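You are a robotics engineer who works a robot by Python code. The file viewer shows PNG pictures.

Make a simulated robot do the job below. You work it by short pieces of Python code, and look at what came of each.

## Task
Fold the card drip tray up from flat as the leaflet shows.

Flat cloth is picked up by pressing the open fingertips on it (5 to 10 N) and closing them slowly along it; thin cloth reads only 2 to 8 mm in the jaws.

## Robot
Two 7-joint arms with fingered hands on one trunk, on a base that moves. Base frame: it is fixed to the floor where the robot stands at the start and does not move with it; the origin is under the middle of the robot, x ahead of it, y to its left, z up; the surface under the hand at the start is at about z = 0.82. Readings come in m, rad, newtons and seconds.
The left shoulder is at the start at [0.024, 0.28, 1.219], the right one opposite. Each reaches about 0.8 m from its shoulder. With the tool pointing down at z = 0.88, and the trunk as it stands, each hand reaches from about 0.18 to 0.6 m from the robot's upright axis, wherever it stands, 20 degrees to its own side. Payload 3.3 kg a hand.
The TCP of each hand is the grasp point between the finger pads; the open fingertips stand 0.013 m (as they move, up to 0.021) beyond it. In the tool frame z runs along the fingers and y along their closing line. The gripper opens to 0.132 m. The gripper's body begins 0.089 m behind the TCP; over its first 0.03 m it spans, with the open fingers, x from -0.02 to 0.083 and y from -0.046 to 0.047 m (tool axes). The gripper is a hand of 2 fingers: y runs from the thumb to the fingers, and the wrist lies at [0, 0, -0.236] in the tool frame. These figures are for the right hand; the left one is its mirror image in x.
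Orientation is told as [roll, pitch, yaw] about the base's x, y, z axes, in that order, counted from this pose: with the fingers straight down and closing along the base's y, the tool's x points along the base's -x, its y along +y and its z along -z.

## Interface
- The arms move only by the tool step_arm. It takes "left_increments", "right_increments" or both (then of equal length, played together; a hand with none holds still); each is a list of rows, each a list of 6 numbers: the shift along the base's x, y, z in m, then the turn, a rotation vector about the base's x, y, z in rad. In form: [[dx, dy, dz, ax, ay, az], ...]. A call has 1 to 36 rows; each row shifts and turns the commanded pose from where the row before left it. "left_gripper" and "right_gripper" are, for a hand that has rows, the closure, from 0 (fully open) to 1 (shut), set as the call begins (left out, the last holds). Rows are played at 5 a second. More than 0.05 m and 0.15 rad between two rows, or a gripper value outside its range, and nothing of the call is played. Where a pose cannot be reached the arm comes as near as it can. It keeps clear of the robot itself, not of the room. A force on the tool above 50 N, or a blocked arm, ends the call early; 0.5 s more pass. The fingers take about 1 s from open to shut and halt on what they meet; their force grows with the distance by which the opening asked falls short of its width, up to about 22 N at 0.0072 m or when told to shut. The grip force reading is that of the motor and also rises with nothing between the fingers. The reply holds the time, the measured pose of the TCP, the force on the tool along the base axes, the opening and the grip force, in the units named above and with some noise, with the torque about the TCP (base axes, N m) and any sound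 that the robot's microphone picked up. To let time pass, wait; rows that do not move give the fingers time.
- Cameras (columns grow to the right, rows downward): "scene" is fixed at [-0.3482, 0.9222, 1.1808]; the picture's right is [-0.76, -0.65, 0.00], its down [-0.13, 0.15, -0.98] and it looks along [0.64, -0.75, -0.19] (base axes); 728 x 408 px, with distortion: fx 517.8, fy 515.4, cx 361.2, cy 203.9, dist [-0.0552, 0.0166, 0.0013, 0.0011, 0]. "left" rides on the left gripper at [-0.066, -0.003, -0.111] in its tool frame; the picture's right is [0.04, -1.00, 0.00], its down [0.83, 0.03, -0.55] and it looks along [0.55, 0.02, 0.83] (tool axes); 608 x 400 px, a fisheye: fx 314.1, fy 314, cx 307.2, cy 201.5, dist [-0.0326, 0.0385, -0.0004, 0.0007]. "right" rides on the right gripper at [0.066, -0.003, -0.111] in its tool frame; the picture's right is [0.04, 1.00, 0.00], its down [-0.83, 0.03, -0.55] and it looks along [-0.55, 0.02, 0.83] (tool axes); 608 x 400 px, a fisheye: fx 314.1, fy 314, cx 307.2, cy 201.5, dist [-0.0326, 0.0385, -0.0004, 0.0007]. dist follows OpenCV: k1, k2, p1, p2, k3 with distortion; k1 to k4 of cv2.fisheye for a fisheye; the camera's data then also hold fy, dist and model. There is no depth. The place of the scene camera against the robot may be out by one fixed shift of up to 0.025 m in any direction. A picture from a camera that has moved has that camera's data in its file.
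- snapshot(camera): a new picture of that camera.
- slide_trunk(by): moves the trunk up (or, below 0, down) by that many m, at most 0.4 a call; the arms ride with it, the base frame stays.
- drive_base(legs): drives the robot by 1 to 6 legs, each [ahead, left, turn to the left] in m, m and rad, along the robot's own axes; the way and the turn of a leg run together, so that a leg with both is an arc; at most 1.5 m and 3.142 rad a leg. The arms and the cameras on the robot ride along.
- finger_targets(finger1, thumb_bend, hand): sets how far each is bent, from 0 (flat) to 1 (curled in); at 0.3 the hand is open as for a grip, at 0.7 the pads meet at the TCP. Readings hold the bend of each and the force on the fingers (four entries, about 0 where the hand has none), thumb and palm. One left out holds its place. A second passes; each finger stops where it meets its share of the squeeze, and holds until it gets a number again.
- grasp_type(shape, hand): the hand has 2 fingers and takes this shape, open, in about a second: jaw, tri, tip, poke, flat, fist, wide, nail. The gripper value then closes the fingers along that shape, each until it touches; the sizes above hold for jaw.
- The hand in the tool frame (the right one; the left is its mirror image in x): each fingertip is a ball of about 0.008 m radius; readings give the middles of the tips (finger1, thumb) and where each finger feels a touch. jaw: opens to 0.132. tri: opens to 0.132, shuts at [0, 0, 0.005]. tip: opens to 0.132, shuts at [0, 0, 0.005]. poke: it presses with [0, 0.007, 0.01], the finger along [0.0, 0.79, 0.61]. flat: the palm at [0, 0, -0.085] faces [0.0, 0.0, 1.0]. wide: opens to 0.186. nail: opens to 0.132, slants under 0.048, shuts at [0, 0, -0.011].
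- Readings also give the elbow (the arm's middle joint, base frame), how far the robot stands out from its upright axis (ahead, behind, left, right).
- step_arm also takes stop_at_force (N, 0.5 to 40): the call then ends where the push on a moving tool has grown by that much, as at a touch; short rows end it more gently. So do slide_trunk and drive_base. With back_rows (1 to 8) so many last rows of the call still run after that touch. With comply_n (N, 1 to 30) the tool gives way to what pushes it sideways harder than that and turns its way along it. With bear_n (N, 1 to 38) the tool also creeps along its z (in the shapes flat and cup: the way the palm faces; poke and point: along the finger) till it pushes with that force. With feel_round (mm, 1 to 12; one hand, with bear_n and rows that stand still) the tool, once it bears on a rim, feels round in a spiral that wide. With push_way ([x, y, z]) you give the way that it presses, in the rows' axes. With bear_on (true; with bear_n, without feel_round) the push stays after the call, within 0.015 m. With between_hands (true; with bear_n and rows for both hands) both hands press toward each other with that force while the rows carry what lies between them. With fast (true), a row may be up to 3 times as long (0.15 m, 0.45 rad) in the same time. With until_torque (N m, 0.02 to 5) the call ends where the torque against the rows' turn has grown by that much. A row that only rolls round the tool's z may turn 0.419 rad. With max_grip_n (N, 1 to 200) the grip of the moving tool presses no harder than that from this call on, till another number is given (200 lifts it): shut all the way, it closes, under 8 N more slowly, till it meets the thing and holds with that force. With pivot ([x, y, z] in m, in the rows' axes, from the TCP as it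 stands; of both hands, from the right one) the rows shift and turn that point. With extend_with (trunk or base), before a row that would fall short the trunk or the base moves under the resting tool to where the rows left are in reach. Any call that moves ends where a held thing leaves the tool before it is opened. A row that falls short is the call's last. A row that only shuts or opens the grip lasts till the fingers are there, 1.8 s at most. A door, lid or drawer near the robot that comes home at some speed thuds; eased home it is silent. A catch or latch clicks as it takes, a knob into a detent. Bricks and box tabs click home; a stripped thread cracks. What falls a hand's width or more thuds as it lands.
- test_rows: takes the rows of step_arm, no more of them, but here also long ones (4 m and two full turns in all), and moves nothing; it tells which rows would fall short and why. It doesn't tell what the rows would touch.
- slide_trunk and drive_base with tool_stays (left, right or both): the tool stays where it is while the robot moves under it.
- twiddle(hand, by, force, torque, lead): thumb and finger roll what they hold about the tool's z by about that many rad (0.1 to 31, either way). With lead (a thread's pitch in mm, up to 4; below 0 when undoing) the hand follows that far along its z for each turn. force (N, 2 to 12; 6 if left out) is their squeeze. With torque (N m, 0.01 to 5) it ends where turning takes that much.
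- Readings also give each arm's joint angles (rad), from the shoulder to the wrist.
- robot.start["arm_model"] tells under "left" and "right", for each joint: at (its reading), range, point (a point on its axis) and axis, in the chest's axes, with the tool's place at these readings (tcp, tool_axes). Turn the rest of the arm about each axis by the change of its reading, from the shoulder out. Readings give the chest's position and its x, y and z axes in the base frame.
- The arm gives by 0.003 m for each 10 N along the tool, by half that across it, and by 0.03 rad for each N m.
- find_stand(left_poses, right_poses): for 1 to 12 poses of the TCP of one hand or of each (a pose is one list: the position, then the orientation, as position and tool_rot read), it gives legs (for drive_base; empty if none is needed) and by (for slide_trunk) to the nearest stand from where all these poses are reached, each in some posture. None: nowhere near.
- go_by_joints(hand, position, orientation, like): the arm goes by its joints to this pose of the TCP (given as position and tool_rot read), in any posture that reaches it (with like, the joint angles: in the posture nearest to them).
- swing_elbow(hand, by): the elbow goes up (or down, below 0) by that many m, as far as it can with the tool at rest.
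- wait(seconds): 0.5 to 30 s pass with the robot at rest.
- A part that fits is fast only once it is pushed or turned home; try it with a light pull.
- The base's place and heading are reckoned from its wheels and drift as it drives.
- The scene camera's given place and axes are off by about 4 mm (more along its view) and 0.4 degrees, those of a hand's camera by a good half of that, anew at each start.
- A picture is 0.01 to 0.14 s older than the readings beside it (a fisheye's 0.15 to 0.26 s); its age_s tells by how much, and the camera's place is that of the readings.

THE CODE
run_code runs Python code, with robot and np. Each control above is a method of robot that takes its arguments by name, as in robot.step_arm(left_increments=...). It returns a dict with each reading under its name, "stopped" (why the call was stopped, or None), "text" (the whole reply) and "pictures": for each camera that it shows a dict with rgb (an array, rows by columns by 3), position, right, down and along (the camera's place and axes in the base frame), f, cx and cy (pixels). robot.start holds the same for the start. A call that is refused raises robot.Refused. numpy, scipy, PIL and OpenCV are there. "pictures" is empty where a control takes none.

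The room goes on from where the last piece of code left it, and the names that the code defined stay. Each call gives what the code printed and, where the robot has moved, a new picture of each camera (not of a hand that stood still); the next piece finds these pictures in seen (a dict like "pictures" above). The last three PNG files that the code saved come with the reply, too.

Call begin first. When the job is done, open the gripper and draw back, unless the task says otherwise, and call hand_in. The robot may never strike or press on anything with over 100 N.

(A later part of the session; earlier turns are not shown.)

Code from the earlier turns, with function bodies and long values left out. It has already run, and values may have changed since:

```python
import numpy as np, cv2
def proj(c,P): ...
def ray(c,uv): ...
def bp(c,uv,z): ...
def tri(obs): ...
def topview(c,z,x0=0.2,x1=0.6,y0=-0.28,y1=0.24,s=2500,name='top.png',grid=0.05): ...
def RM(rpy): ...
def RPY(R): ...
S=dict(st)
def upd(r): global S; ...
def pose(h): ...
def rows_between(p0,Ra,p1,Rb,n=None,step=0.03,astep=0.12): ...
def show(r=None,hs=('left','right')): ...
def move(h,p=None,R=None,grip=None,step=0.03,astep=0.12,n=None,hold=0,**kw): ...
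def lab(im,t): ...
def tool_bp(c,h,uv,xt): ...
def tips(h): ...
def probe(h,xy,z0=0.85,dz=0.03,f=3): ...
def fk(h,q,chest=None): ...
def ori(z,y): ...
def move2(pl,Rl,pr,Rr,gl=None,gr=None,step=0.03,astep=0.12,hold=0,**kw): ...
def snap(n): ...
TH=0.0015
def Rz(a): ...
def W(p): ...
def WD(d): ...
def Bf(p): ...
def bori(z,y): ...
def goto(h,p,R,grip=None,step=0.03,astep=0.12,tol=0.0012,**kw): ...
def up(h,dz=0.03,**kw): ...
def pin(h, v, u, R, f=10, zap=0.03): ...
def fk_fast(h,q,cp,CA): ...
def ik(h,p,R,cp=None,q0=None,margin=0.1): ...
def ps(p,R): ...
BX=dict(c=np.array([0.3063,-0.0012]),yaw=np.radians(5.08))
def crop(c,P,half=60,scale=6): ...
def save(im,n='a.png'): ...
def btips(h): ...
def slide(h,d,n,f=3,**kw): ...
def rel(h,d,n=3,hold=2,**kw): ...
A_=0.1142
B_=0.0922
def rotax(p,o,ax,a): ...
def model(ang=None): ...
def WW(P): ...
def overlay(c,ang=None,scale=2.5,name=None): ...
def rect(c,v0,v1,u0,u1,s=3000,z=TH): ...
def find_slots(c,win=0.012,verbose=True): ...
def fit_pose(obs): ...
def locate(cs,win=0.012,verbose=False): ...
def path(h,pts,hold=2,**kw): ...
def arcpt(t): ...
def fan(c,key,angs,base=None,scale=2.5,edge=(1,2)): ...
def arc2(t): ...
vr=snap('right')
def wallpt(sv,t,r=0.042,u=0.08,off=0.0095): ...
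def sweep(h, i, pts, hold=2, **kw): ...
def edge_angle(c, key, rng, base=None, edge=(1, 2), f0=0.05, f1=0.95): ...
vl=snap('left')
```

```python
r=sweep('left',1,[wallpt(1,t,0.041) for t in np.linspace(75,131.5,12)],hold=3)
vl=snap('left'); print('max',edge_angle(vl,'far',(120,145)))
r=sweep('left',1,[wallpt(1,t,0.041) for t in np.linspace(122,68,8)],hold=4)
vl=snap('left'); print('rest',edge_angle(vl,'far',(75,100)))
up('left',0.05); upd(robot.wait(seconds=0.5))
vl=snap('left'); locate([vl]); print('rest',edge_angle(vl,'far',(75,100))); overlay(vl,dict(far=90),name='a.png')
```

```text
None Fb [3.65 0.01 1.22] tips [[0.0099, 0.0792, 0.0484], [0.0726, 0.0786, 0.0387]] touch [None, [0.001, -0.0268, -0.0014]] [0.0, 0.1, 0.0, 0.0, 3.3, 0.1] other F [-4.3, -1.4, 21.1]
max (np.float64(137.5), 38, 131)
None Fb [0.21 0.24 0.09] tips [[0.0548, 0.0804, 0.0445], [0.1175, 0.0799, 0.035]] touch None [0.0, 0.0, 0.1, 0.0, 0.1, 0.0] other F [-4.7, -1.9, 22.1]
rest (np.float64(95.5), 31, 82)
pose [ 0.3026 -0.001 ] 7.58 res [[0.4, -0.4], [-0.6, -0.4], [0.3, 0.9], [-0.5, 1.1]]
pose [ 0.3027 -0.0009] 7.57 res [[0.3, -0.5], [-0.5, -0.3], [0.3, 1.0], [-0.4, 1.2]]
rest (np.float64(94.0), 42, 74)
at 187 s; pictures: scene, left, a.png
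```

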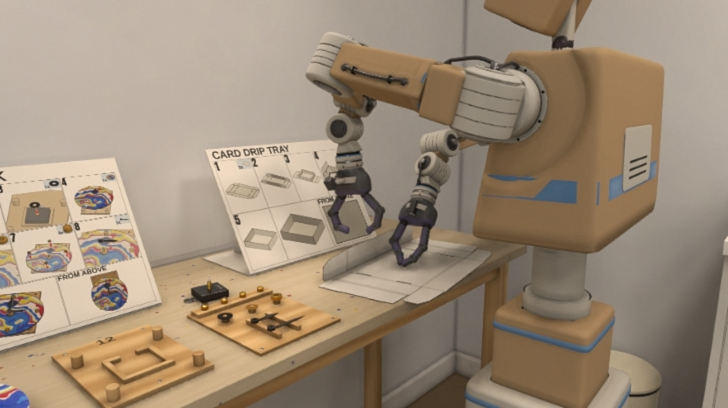

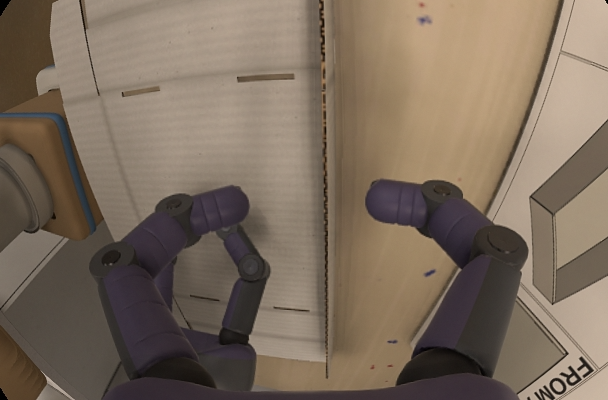

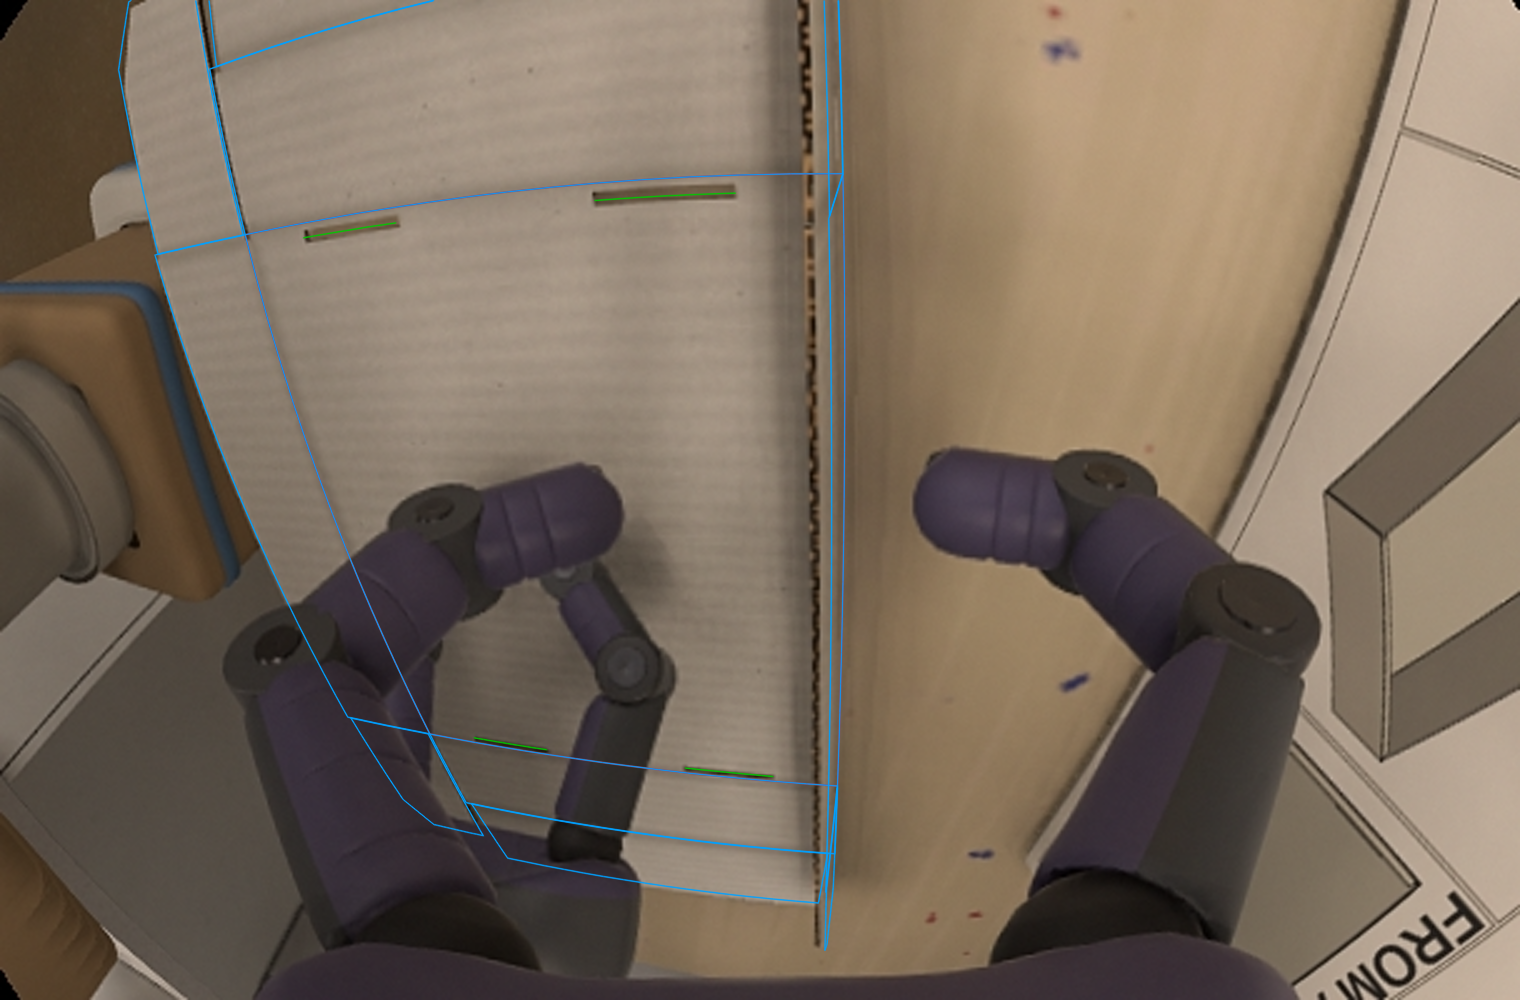

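```python
up('right',0.07)
r=move2([0.34,0.17,0.96],ori([0,-0.05,-1],[-1,0,0]),[0.33,-0.08,0.95],ori([0,0.4,-1],[-1,0,0]))
r=upd(robot.drive_base(legs=[[-0.12,0.01,0]])); print(r['stopped'],S['robot x, y, heading'])
r=upd(robot.slide_trunk(by=0.02)); print(S['chest position'])
r=move2([0.30,0.13,0.96],ori([0,0.1,-1],[-1,0,0]),[0.30,-0.14,0.96],ori([0,-0.05,-1],[-1,0,0]),hold=3)
vl=snap('left');vr=snap('right'); locate([vl,vr]); print('rest',edge_angle(vl,'far',(75,100)),edge_angle(vr,'far',(75,100))); overlay(vl,dict(far=92),name='a.png')
topview(vl,0.821,x0=0.10,x1=0.50,name='b.png')
```

```text
None [-0.1452, -0.0196, -0.001]
[-0.1388, -0.0191, 1.2058]
pose [ 0.3023 -0.0011] 7.52 res [[-0.5, -1.7], [-0.7, -1.4], [-1.6, -0.1], [-1.7, 0.2], [1.5, -0.9], [2.2, -0.8], [0.4, 2.2], [0.8, 2.6]]
pose [ 0.3023 -0.0011] 7.54 res [[-0.5, -1.7], [-0.7, -1.5], [-1.6, -0.1], [-1.7, 0.2], [1.5, -0.9], [2.2, -0.6], [0.3, 2.2], [0.8, 2.5]]
rest (np.float64(91.5), 69, 98) (np.float64(75.0), 39, 41)
at 195 s; pictures: scene, right, left, a.png, b.png
```

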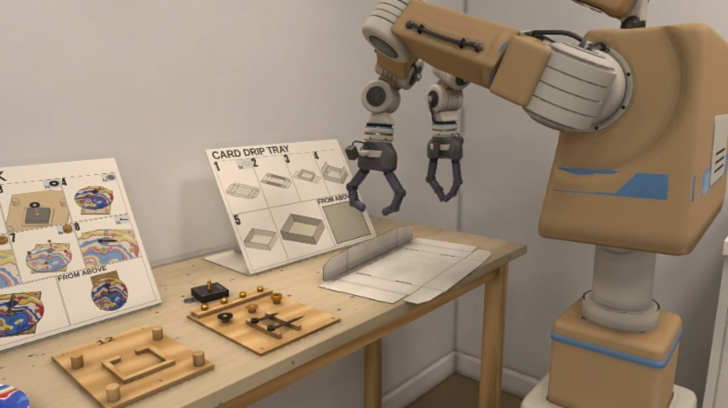

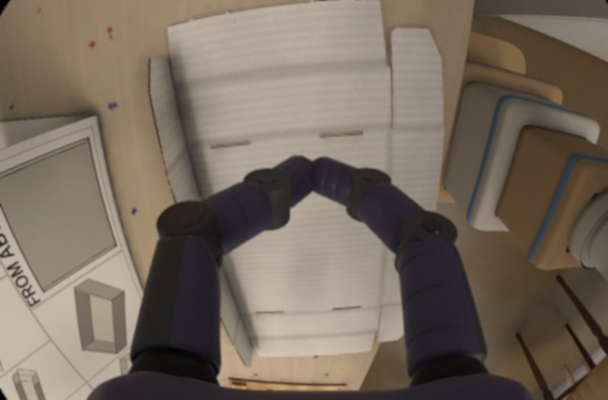

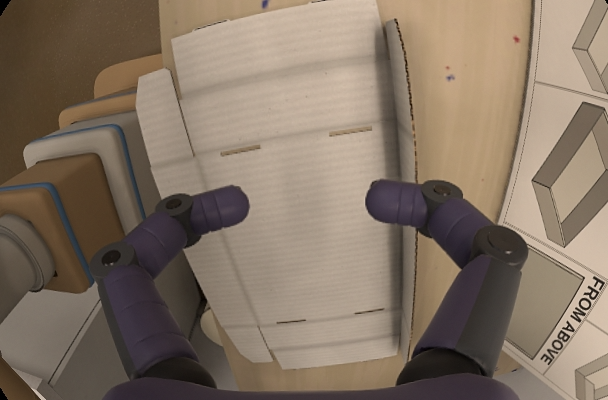

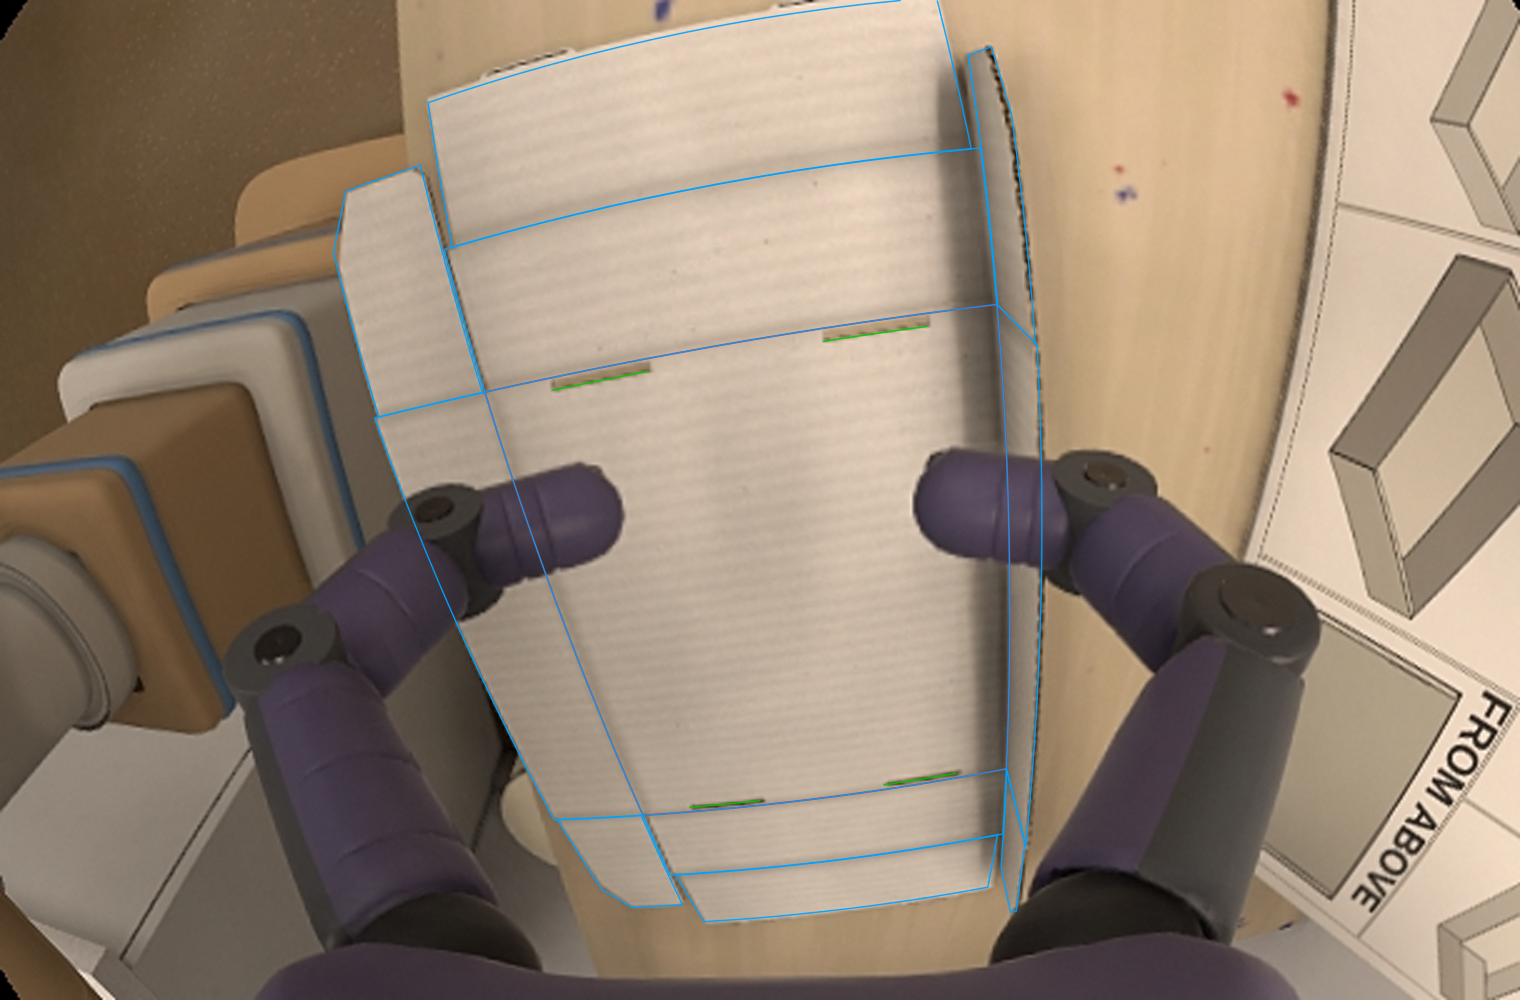

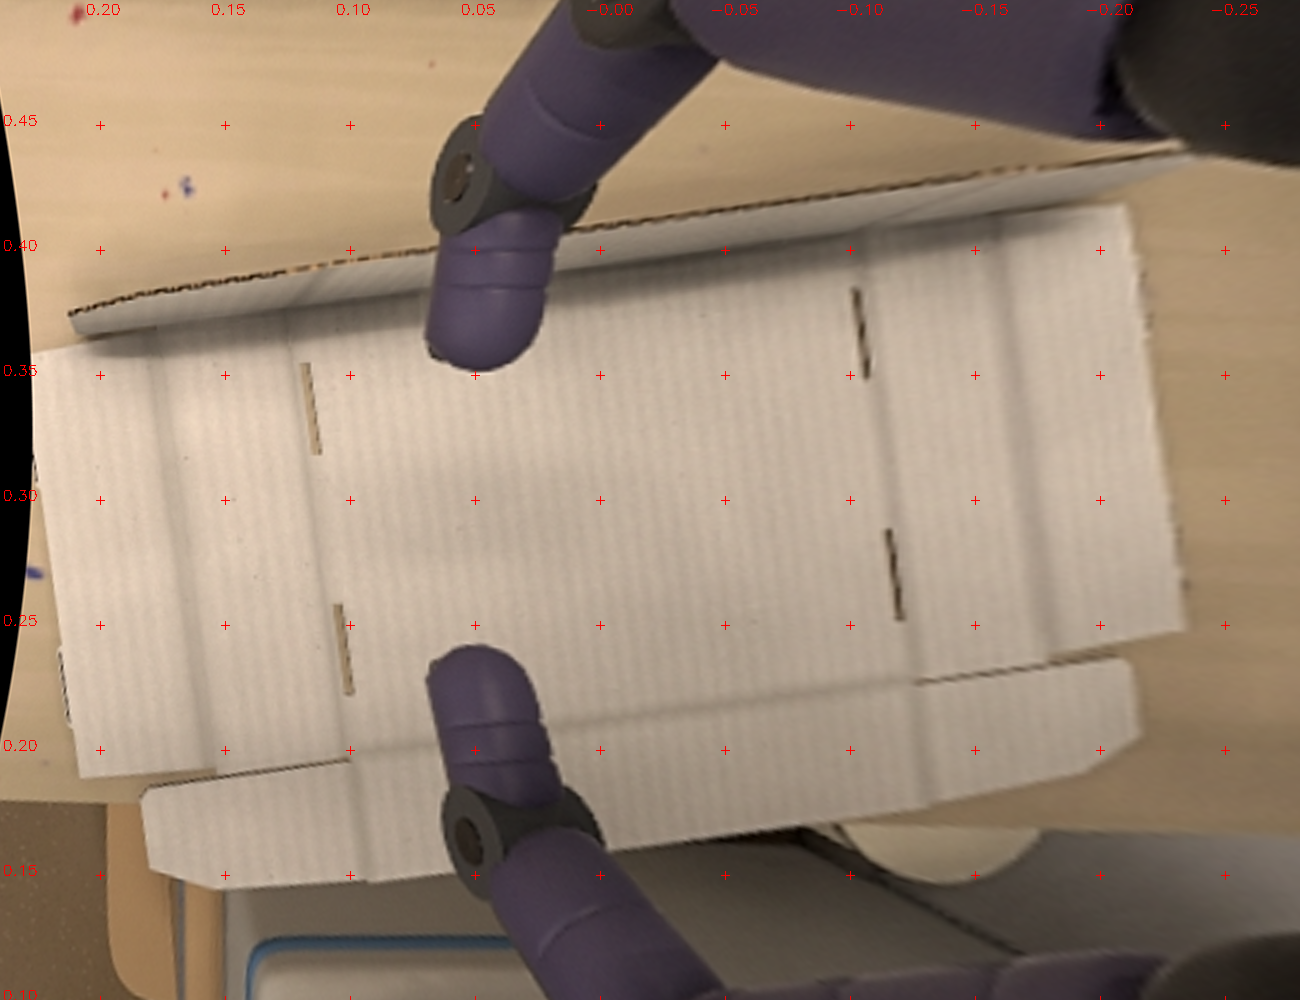

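```python
def tippose(h,i,pb,R,tipv=None):
    t=np.array(S[h+'_fingertips'][i]) if tipv is None else np.array(tipv)
    return W(pb)-R@t,R
def rows_for(h,poses):
    cur=pose(h);rows=[]
    for p,R in poses:
        rows+=rows_between(*cur,p,R,None,0.03,0.12);cur=(p,R)
    return rows
def run(h,poses,hold=2,test=False,**kw):
    rows=rows_for(h,poses)
    if test:
        print(robot.test_rows(**{h+'_increments':rows[:36]})['text']);return
    rows+=[[0]*6]*hold
    for i in range(0,len(rows),36):
        r=upd(robot.step_arm(**{h+'_increments':rows[i:i+36]},**kw))
        if r['stopped']:break
    F=np.array(r.get(h+'_mean force',S[h+'_wrist_force']))
    err=np.linalg.norm(pose(h)[0]-poses[-1][0])
    print(r['stopped'],'err %.4f'%err,'Fb',np.round(Rz(-BX['yaw'])@F,2),'tips',btips(h),'touch',r.get(h+'_touch'),S[h+'_finger forces'],'oF',S[('right' if h=='left' else 'left')+'_wrist_force'])
    for l in r['text'].split('\n'):
        if 'reach' in l or 'sound' in l or 'click' in l or 'heard' in l: print('   !!',l)
    return r
def Rnear(t): return bori([np.tan(t),-0.1,-1],[-1,0,0])
pin('right',-0.003,0.025,bori([0,0.7,-1],[-1,0,0]),f=20,zap=0.07)
T0=[0,0.0314,-0.011]
ap=[tippose('left',0,[-0.160,0.09,0.10],Rnear(0.45),T0),tippose('left',0,[-0.160,0.09,-0.0115],Rnear(0.45),T0),tippose('left',0,[-0.132,0.09,-0.0115],Rnear(0.45),T0)]
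arc=[tippose('left',0,wallpt(-1,t,0.040,0.09),Rnear(np.interp(t,[0,90],[0.45,0.12])),T0) for t in np.linspace(10,130,9)]
run('left',ap+arc,test=True)
```

```text
pin right None [-2.9, -1.3, 21.0] [[-0.0078, 0.0252, 0.0117], [0.0019, 0.0236, 0.0129]]
every row is in reach
left fingertips at the last pose, as now bent (base frame): [[0.218, 0.078, 0.858], [0.28, 0.087, 0.866]]
at 202 s; pictures: scene, right
```

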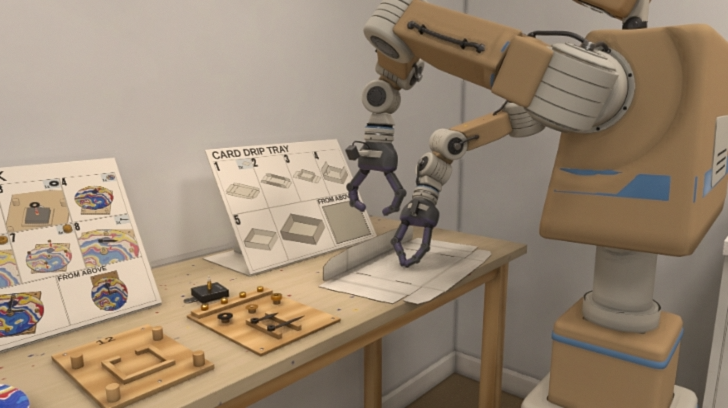

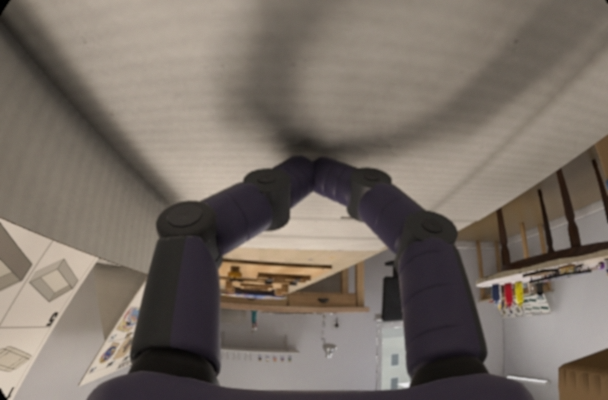

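```python
r=run('left',ap[:1])
r=run('left',[tippose('left',0,[-0.160,0.09,0.02],Rnear(0.45),T0)])
r=run('left',ap[1:2],stop_at_force=4)
if not r['stopped']: r=run('left',ap[2:3],stop_at_force=4)
```

```text
None err 0.0010 Fb [-0.32  0.07  0.06] tips [[-0.1599, 0.0894, 0.101], [-0.1023, 0.0913, 0.1277]] touch None [0.0, 0.0, 0.0, 0.1, 0.0, 0.0] oF [-1.1, -1.3, 19.1]
None err 0.0028 Fb [ 0.31 -0.43 -0.49] tips [[-0.1592, 0.0921, 0.0189], [-0.1016, 0.0942, 0.0456]] touch None [0.1, 0.0, 0.0, 0.0, 0.0, 0.1] oF [-2.2, -1.0, 19.9]
None err 0.0016 Fb [-0.07 -0.09 -0.11] tips [[-0.1606, 0.0886, -0.0103], [-0.103, 0.0907, 0.0164]] touch None [0.1, 0.0, 0.0, 0.0, 0.0, 0.0] oF [-2.2, -0.9, 18.6]
None err 0.0021 Fb [ 0.19 -0.18  0.06] tips [[-0.1335, 0.0891, -0.0096], [-0.0757, 0.0909, 0.0166]] touch None [0.0, 0.0, 0.0, 0.1, 0.0, 0.0] oF [-2.3, -2.1, 19.4]
at 209 s; pictures: scene, left
```

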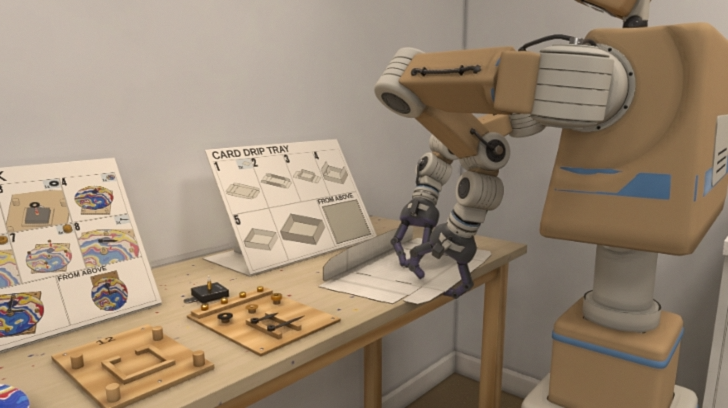

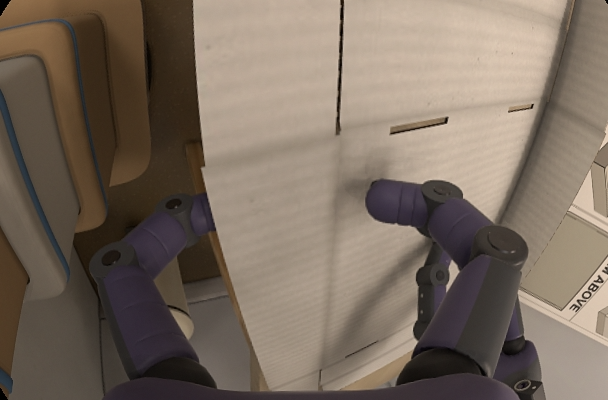

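```python
def nearp(t,r=0.040): return tippose('left',0,wallpt(-1,t,r,0.09),Rnear(np.interp(t,[0,90],[0.45,0.12])),T0)
r=run('left',[nearp(t,0.039) for t in np.linspace(5,45,9)])
r=run('left',[nearp(t) for t in np.linspace(50,90,9)])
r=run('left',[nearp(t,0.041) for t in np.linspace(95,126,7)],hold=3)
vl=snap('left'); print('max',edge_angle(vl,'near',(115,145))); save(fan(vl,'near',[120,130,140]),'a.png')
r=run('left',[nearp(t,0.041) for t in np.linspace(118,65,8)],hold=4)
vl=snap('left'); locate([vl]); print('rest',edge_angle(vl,'near',(72,100)));save(fan(vl,'near',[80,90,100]),'b.png')
```

```text
None err 0.0025 Fb [-1.19 -1.09 -4.34] tips [[-0.1251, 0.0897, 0.0199], [-0.0639, 0.0907, 0.037]] touch [[-0.0001, 0.0269, -0.0148], None] [4.0, 0.0, 0.0, 0.1, 0.1, 0.1] oF [-1.9, -1.6, 18.8]
None err 0.0023 Fb [-2.57 -0.27 -1.3 ] tips [[-0.1037, 0.0907, 0.0399], [-0.0405, 0.0906, 0.0468]] touch [[0.0, 0.0252, -0.0107], None] [3.0, 0.0, 0.1, 0.1, 0.1, 0.0] oF [-1.7, -1.4, 19.1]
None err 0.0028 Fb [-3.98 -0.71  0.16] tips [[-0.0767, 0.0889, 0.0426], [-0.0135, 0.089, 0.0487]] touch [[-0.005, 0.0272, -0.0025], None] [3.3, 0.0, 0.0, 0.0, 0.0, 0.0] oF [-2.3, -2.3, 19.4]
max (np.float64(124.0), 34, 69)
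None err 0.0031 Fb [-0.01 -0.09 -0.25] tips [[-0.1152, 0.0904, 0.0345], [-0.0529, 0.0911, 0.047]] touch None [0.0, 0.0, 0.0, 0.0, 0.0, 0.0] oF [-2.5, -1.8, 19.8]
pose [ 0.3027 -0.0005] 7.84 res [[-0.2, -0.3], [0.1, -0.3], [0.0, 3.2]]
pose [ 0.3027 -0.0004] 7.79 res [[-0.0, -0.4], [-0.0, -0.3], [0.1, 3.2]]
rest (np.float64(80.5), 30, 79)
at 218 s; pictures: scene, left, a.png, b.png
```

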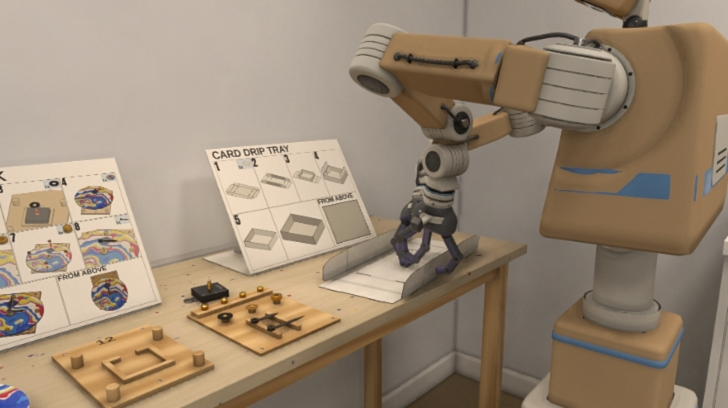

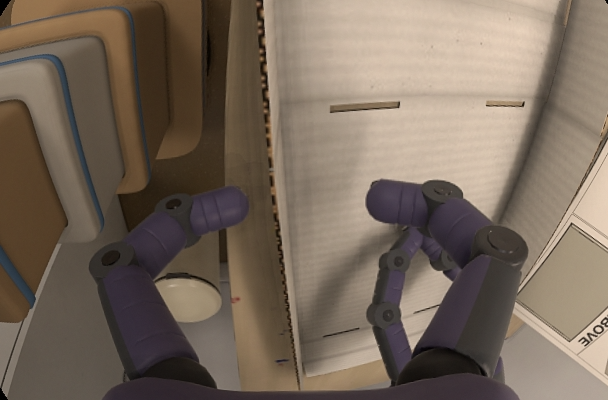

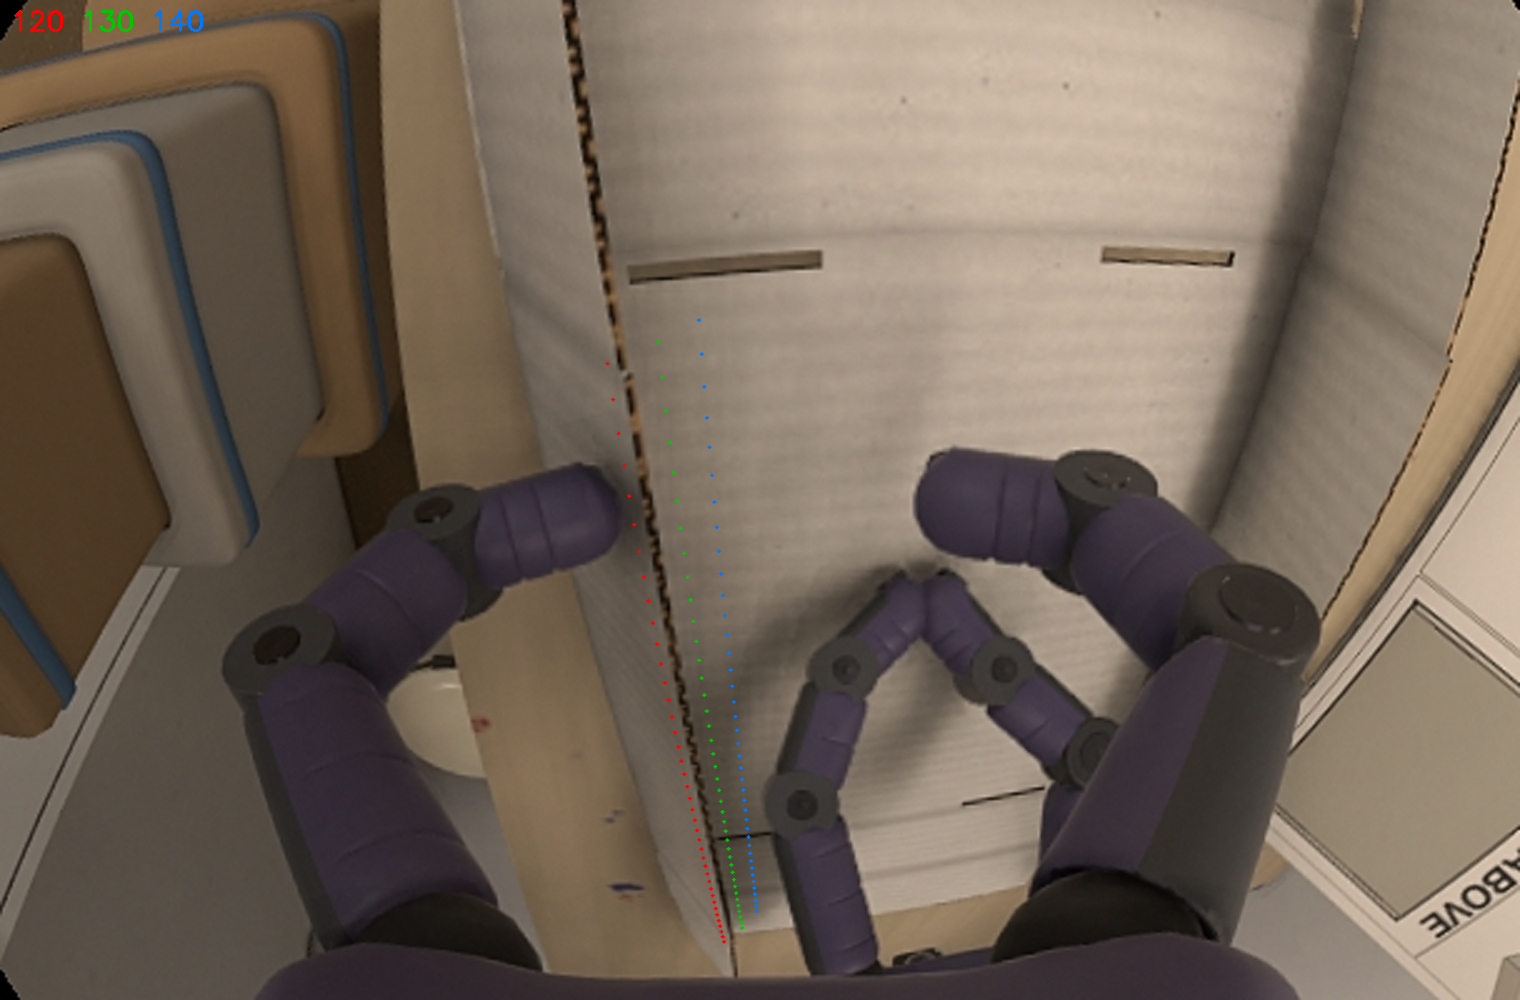

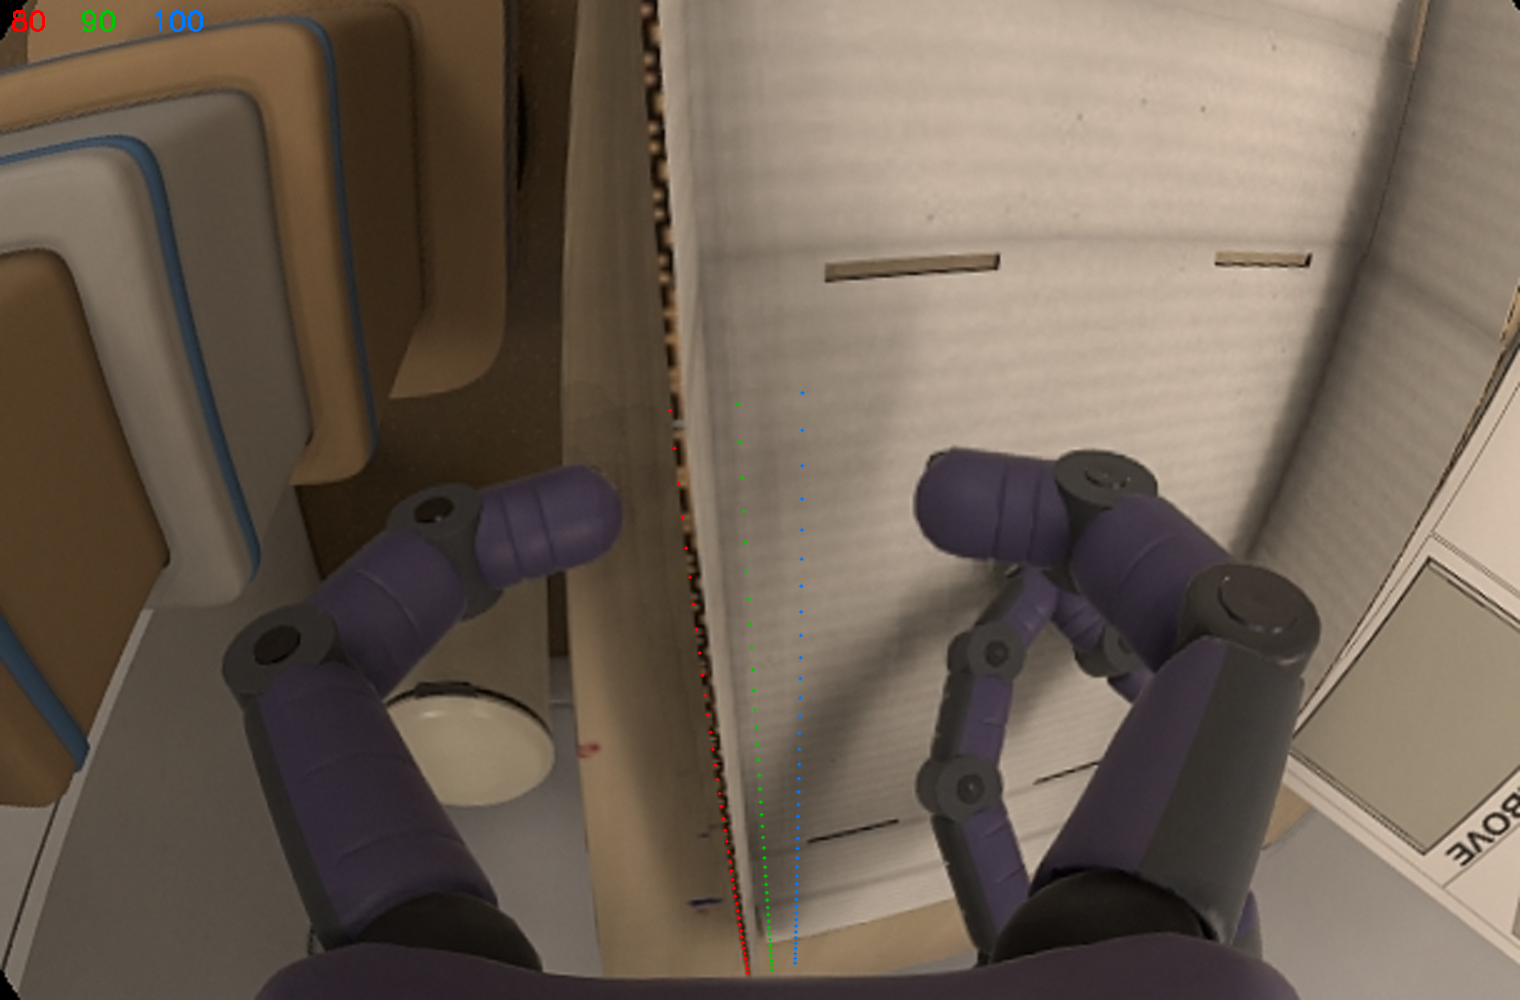

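```python
r=run('left',[nearp(t,0.040) for t in np.linspace(75,132,12)],hold=3)
vl=snap('left'); print('max',edge_angle(vl,'near',(115,145)))
r=run('left',[nearp(t,0.041) for t in np.linspace(122,68,8)],hold=4)
vl=snap('left'); print('rest',edge_angle(vl,'near',(72,100)),edge_angle(vl,'far',(72,100)));save(fan(vl,'near',[80,90,100]),'b.png')
```

```text
None err 0.0014 Fb [-3.94 -1.1   1.06] tips [[-0.0736, 0.0911, 0.0361], [-0.0103, 0.0905, 0.043]] touch [[-0.0057, 0.0275, -0.0023], None] [4.0, 0.0, 0.0, 0.0, 0.0, 0.0] oF [-1.2, -1.1, 19.2]
max (np.float64(133.0), 30, 81)
None err 0.0018 Fb [-0.51  0.15 -0.13] tips [[-0.1166, 0.0923, 0.0359], [-0.0543, 0.0916, 0.0482]] touch None [0.0, 0.1, 0.1, 0.0, 0.0, 0.0] oF [-1.7, -0.9, 19.9]
rest (np.float64(91.0), 34, 53) (np.float64(88.5), 75, 112)
at 224 s; pictures: scene, b.png
```

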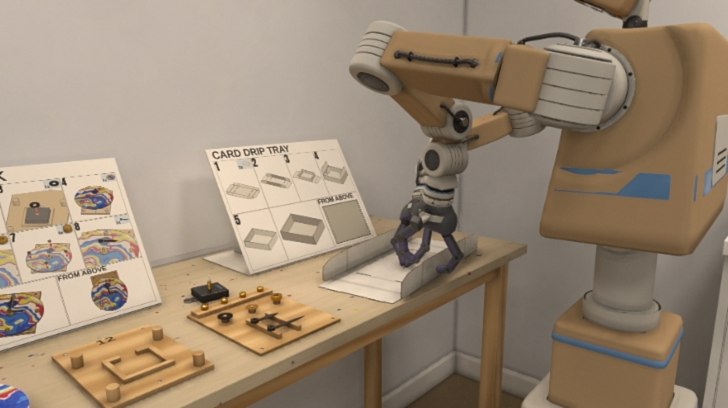

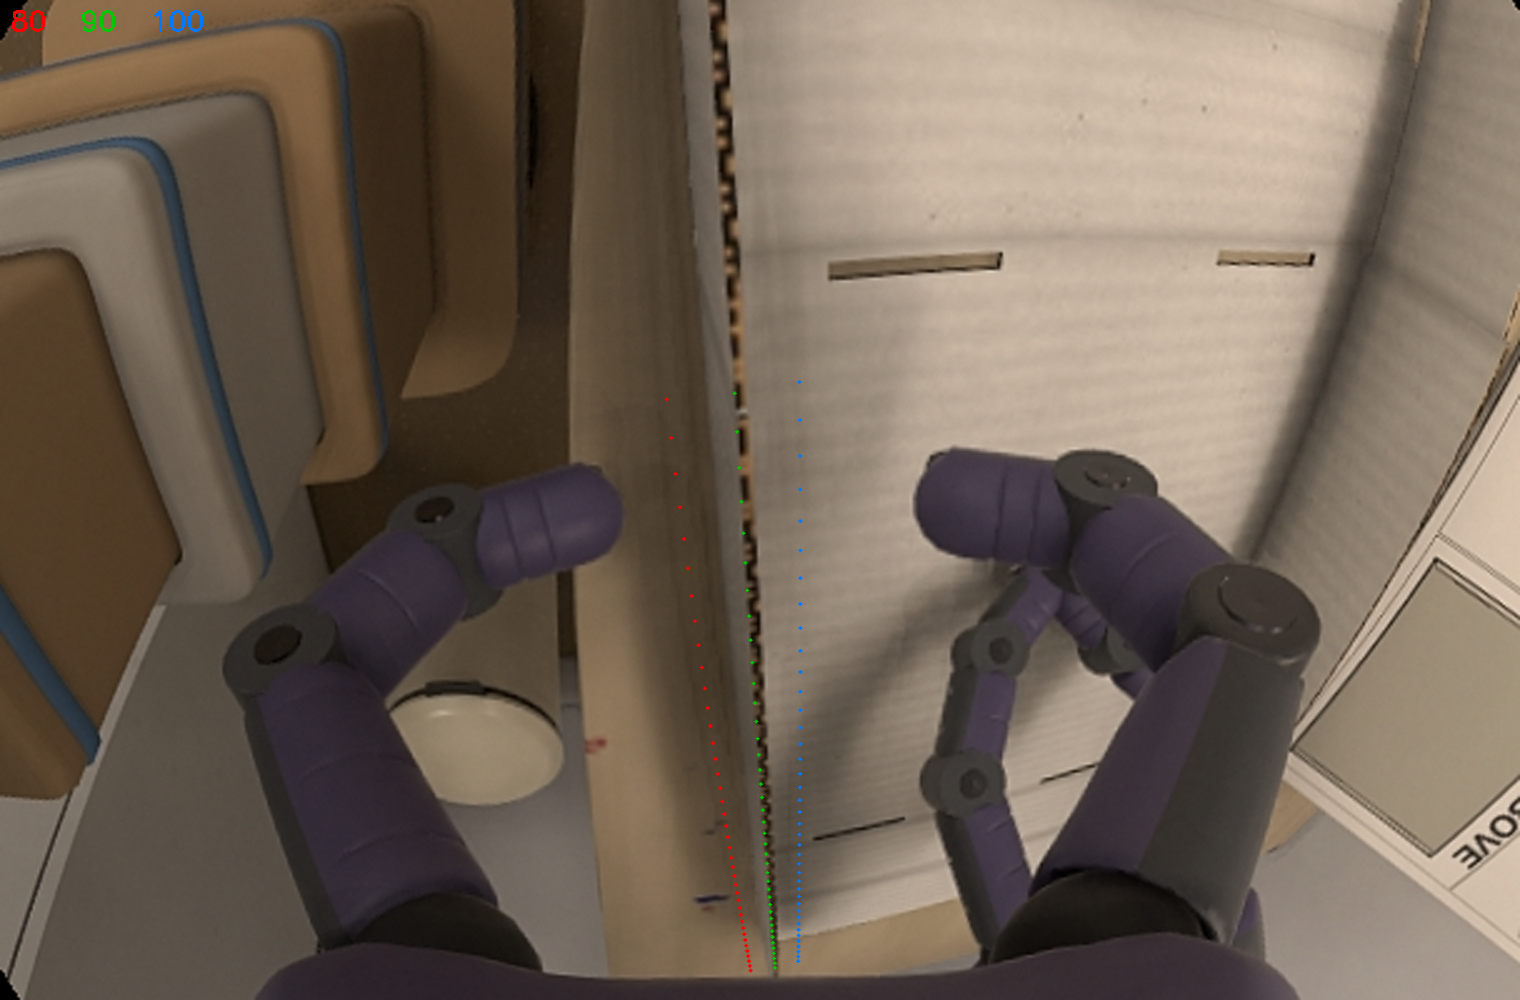

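```python
H_=0.0510
up('left',0.08)
up('right',0.015)
pin('right',0.0,-0.03,bori([0,0.55,-1],[-1,0,0]),f=12,zap=0.015)
move('left',W([0.0,0.17,0.13]),bori([0,-0.1,-1],[-1,0,0]))
upd(robot.grasp_type(shape='jaw',hand='left')); upd(robot.step_arm(left_increments=[[0]*6]*3,left_gripper=0))
print(S['left_fingertips'])
vl=snap('left'); locate([vl])
def earpt(sv,su,phi,r=0.066,z=0.016,off=0.0095):
    p=np.radians(phi)
    return np.array([sv*(B_-r*np.sin(p)+off*np.cos(p)),su*(A_+r*np.cos(p)+off*np.sin(p)),z])
def earpose(h,sv,su,phi,**k):
    R=bori([-sv*0.36,-su*0.1,-1],[-1,0,0]); i=1 if sv>0 else 0
    return tippose(h,i,earpt(sv,su,phi,**k),R,[0,-sv*0.074,0.005])
run('left',[earpose('left',1,1,-10,z=0.08),earpose('left',1,1,-10)]+[earpose('left',1,1,t) for t in np.linspace(0,130,10)],test=True)
```

```text
pin right None [-3.7, -1.1, 11.3] [[-0.0054, -0.0283, 0.0117], [0.0047, -0.029, 0.012]]
[[0.0001, 0.0747, 0.0044], [-0.0002, -0.0739, 0.0057]]
pose [ 0.3029 -0.0012] 7.65 res [[-0.0, -0.0], [0.0, 0.0]]
pose [ 0.303 -0.001] 7.65 res [[-0.0, -0.0], [-0.0, -0.0]]
left hand would fall short: row 3 (row 3: joint 3 at its end (1 is at the shoulder); short by 0.008 m and 0.052 rad; another posture of the arm reaches the last pose; with extend_with the robot looks for a place from which the rows are in reach)
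left fingertips at the last pose, as now bent (base frame): [[0.19, 0.069, 0.887], [0.328, 0.082, 0.837]]
at 235 s; pictures: scene, right, left
```

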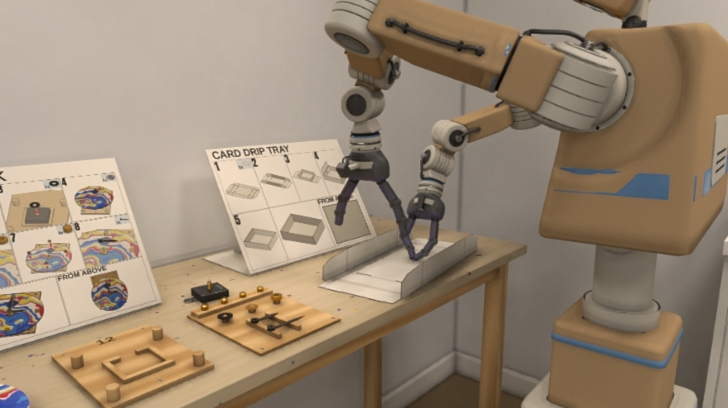

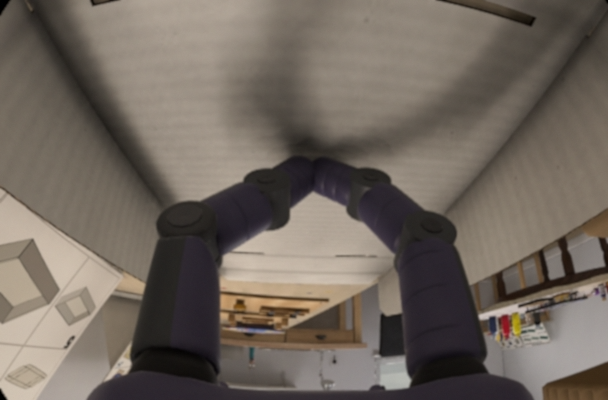

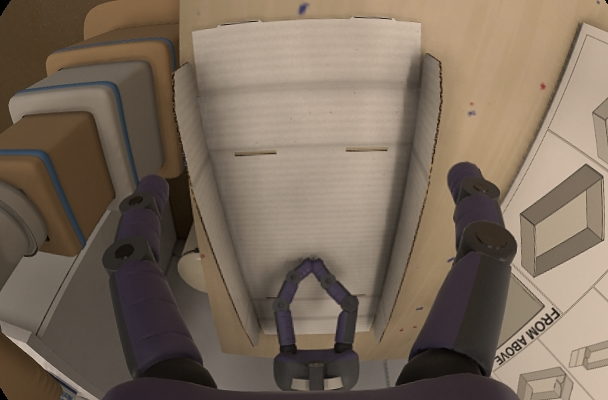

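```python
up('right',0.02)
r=upd(robot.drive_base(legs=[[0.065,0.015,0]],tool_stays='both')); print(r['stopped'],S['robot x, y, heading']); show()
upd(robot.wait(seconds=0.5))
vl=snap('left');vr=snap('right'); locate([vl,vr])
pin('right',0.0,-0.03,bori([0,0.55,-1],[-1,0,0]),f=12,zap=0.015)
run('left',[earpose('left',1,1,-10,z=0.08),earpose('left',1,1,-10)]+[earpose('left',1,1,t) for t in np.linspace(0,130,10)],test=True)
```

```text
None [-0.0817, -0.007, 0.002]
left p [0.2806 0.1655 0.9518] rot [-0.002  0.1    1.71 ] F [-0.1, 0.7, -0.7] M [-0.03, 0.02, 0.07] open 0.1309 ff [0.1, 0.0, 0.0, 0.1, 0.0, 0.0]
right p [ 0.3059 -0.0316  0.8522] rot [ 0.    -0.501  1.709] F [0.5, -0.5, -0.2] M [0.0, -0.02, -0.03] open 0.0 ff [0.0, 0.0, 0.1, 0.0, 0.0, 0.1]
pose [ 0.3006 -0.0015] 7.65 res [[-0.0, 0.0], [-0.0, -0.0]]
pose [ 0.301  -0.0014] 7.79 res [[-0.0, -0.0], [0.0, 0.0]]
pin right None [0.3, -2.3, 12.1] [[-0.0046, -0.0288, 0.0111], [0.0055, -0.0296, 0.0114]]
every row is in reach
left fingertips at the last pose, as now bent (base frame): [[0.187, 0.068, 0.886], [0.326, 0.082, 0.836]]
at 243 s; pictures: scene
```

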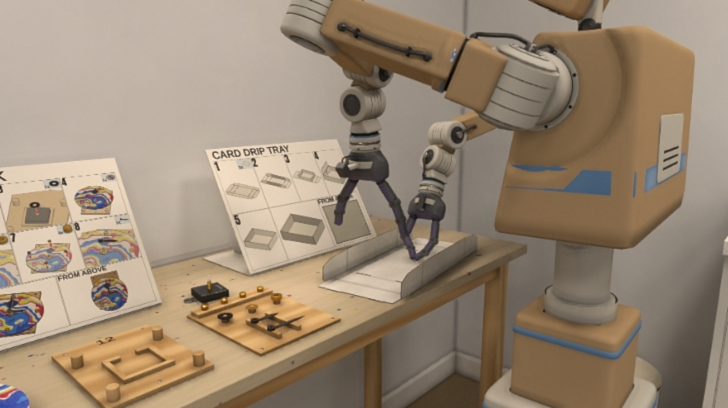

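```python
def upright_edge(c,key,rng,base):
    return edge_angle(c,key,rng,base=base,edge=(1,2),f0=0.1,f1=0.95)
ANG=dict(far=90,near=90)
r=run('left',[earpose('left',1,1,-10,z=0.08)])
r=run('left',[earpose('left',1,1,-10)],stop_at_force=4)
r=run('left',[earpose('left',1,1,t) for t in np.linspace(0,60,9)])
r=run('left',[earpose('left',1,1,t) for t in np.linspace(67,120,9)],hold=3)
vl=snap('left'); print('max',upright_edge(vl,'fl',(100,140),ANG)); overlay(vl,dict(ANG,fl=120),name='a.png')
r=run('left',[earpose('left',1,1,t) for t in np.linspace(112,55,8)],hold=4)
vl=snap('left'); print('rest',upright_edge(vl,'fl',(60,100),ANG)); save(fan(vl,'fl',[60,70,80,90],ANG),'b.png')
```

```text
None err 0.0021 Fb [ 0.58 -0.03  0.59] tips [[-0.0247, 0.1831, 0.1299], [0.1148, 0.1779, 0.0792]] touch None [0.0, 0.0, 0.0, 0.1, 0.1, 0.1] oF [1.0, -1.5, 11.1]
None err 0.0021 Fb [0.28 0.07 0.08] tips [[-0.0288, 0.1822, 0.0658], [0.1107, 0.178, 0.0148]] touch None [0.0, 0.0, 0.1, 0.1, 0.2, 0.1] oF [0.7, -1.3, 10.9]
None err 0.0008 Fb [ 0.22 -0.11 -0.18] tips [[-0.1003, 0.16, 0.0672], [0.0408, 0.1553, 0.0158]] touch None [0.0, 0.0, 0.0, 0.1, 0.3, 0.0] oF [1.4, -1.4, 11.6]
None err 0.0026 Fb [-0.08  0.14  0.21] tips [[-0.11, 0.0967, 0.065], [0.0296, 0.092, 0.0135]] touch None [0.0, 0.0, 0.0, 0.0, 0.2, 0.1] oF [1.0, -0.8, 10.1]
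max (np.float64(121.5), 47, 69)
None err 0.0014 Fb [0.16 0.21 0.16] tips [[-0.0958, 0.1649, 0.0675], [0.044, 0.1611, 0.0164]] touch None [0.0, 0.0, 0.1, 0.0, 0.0, 0.0] oF [-0.3, -1.0, 13.6]
rest (np.float64(60.0), 58, 64)
at 255 s; pictures: scene, left, a.png, b.png
```

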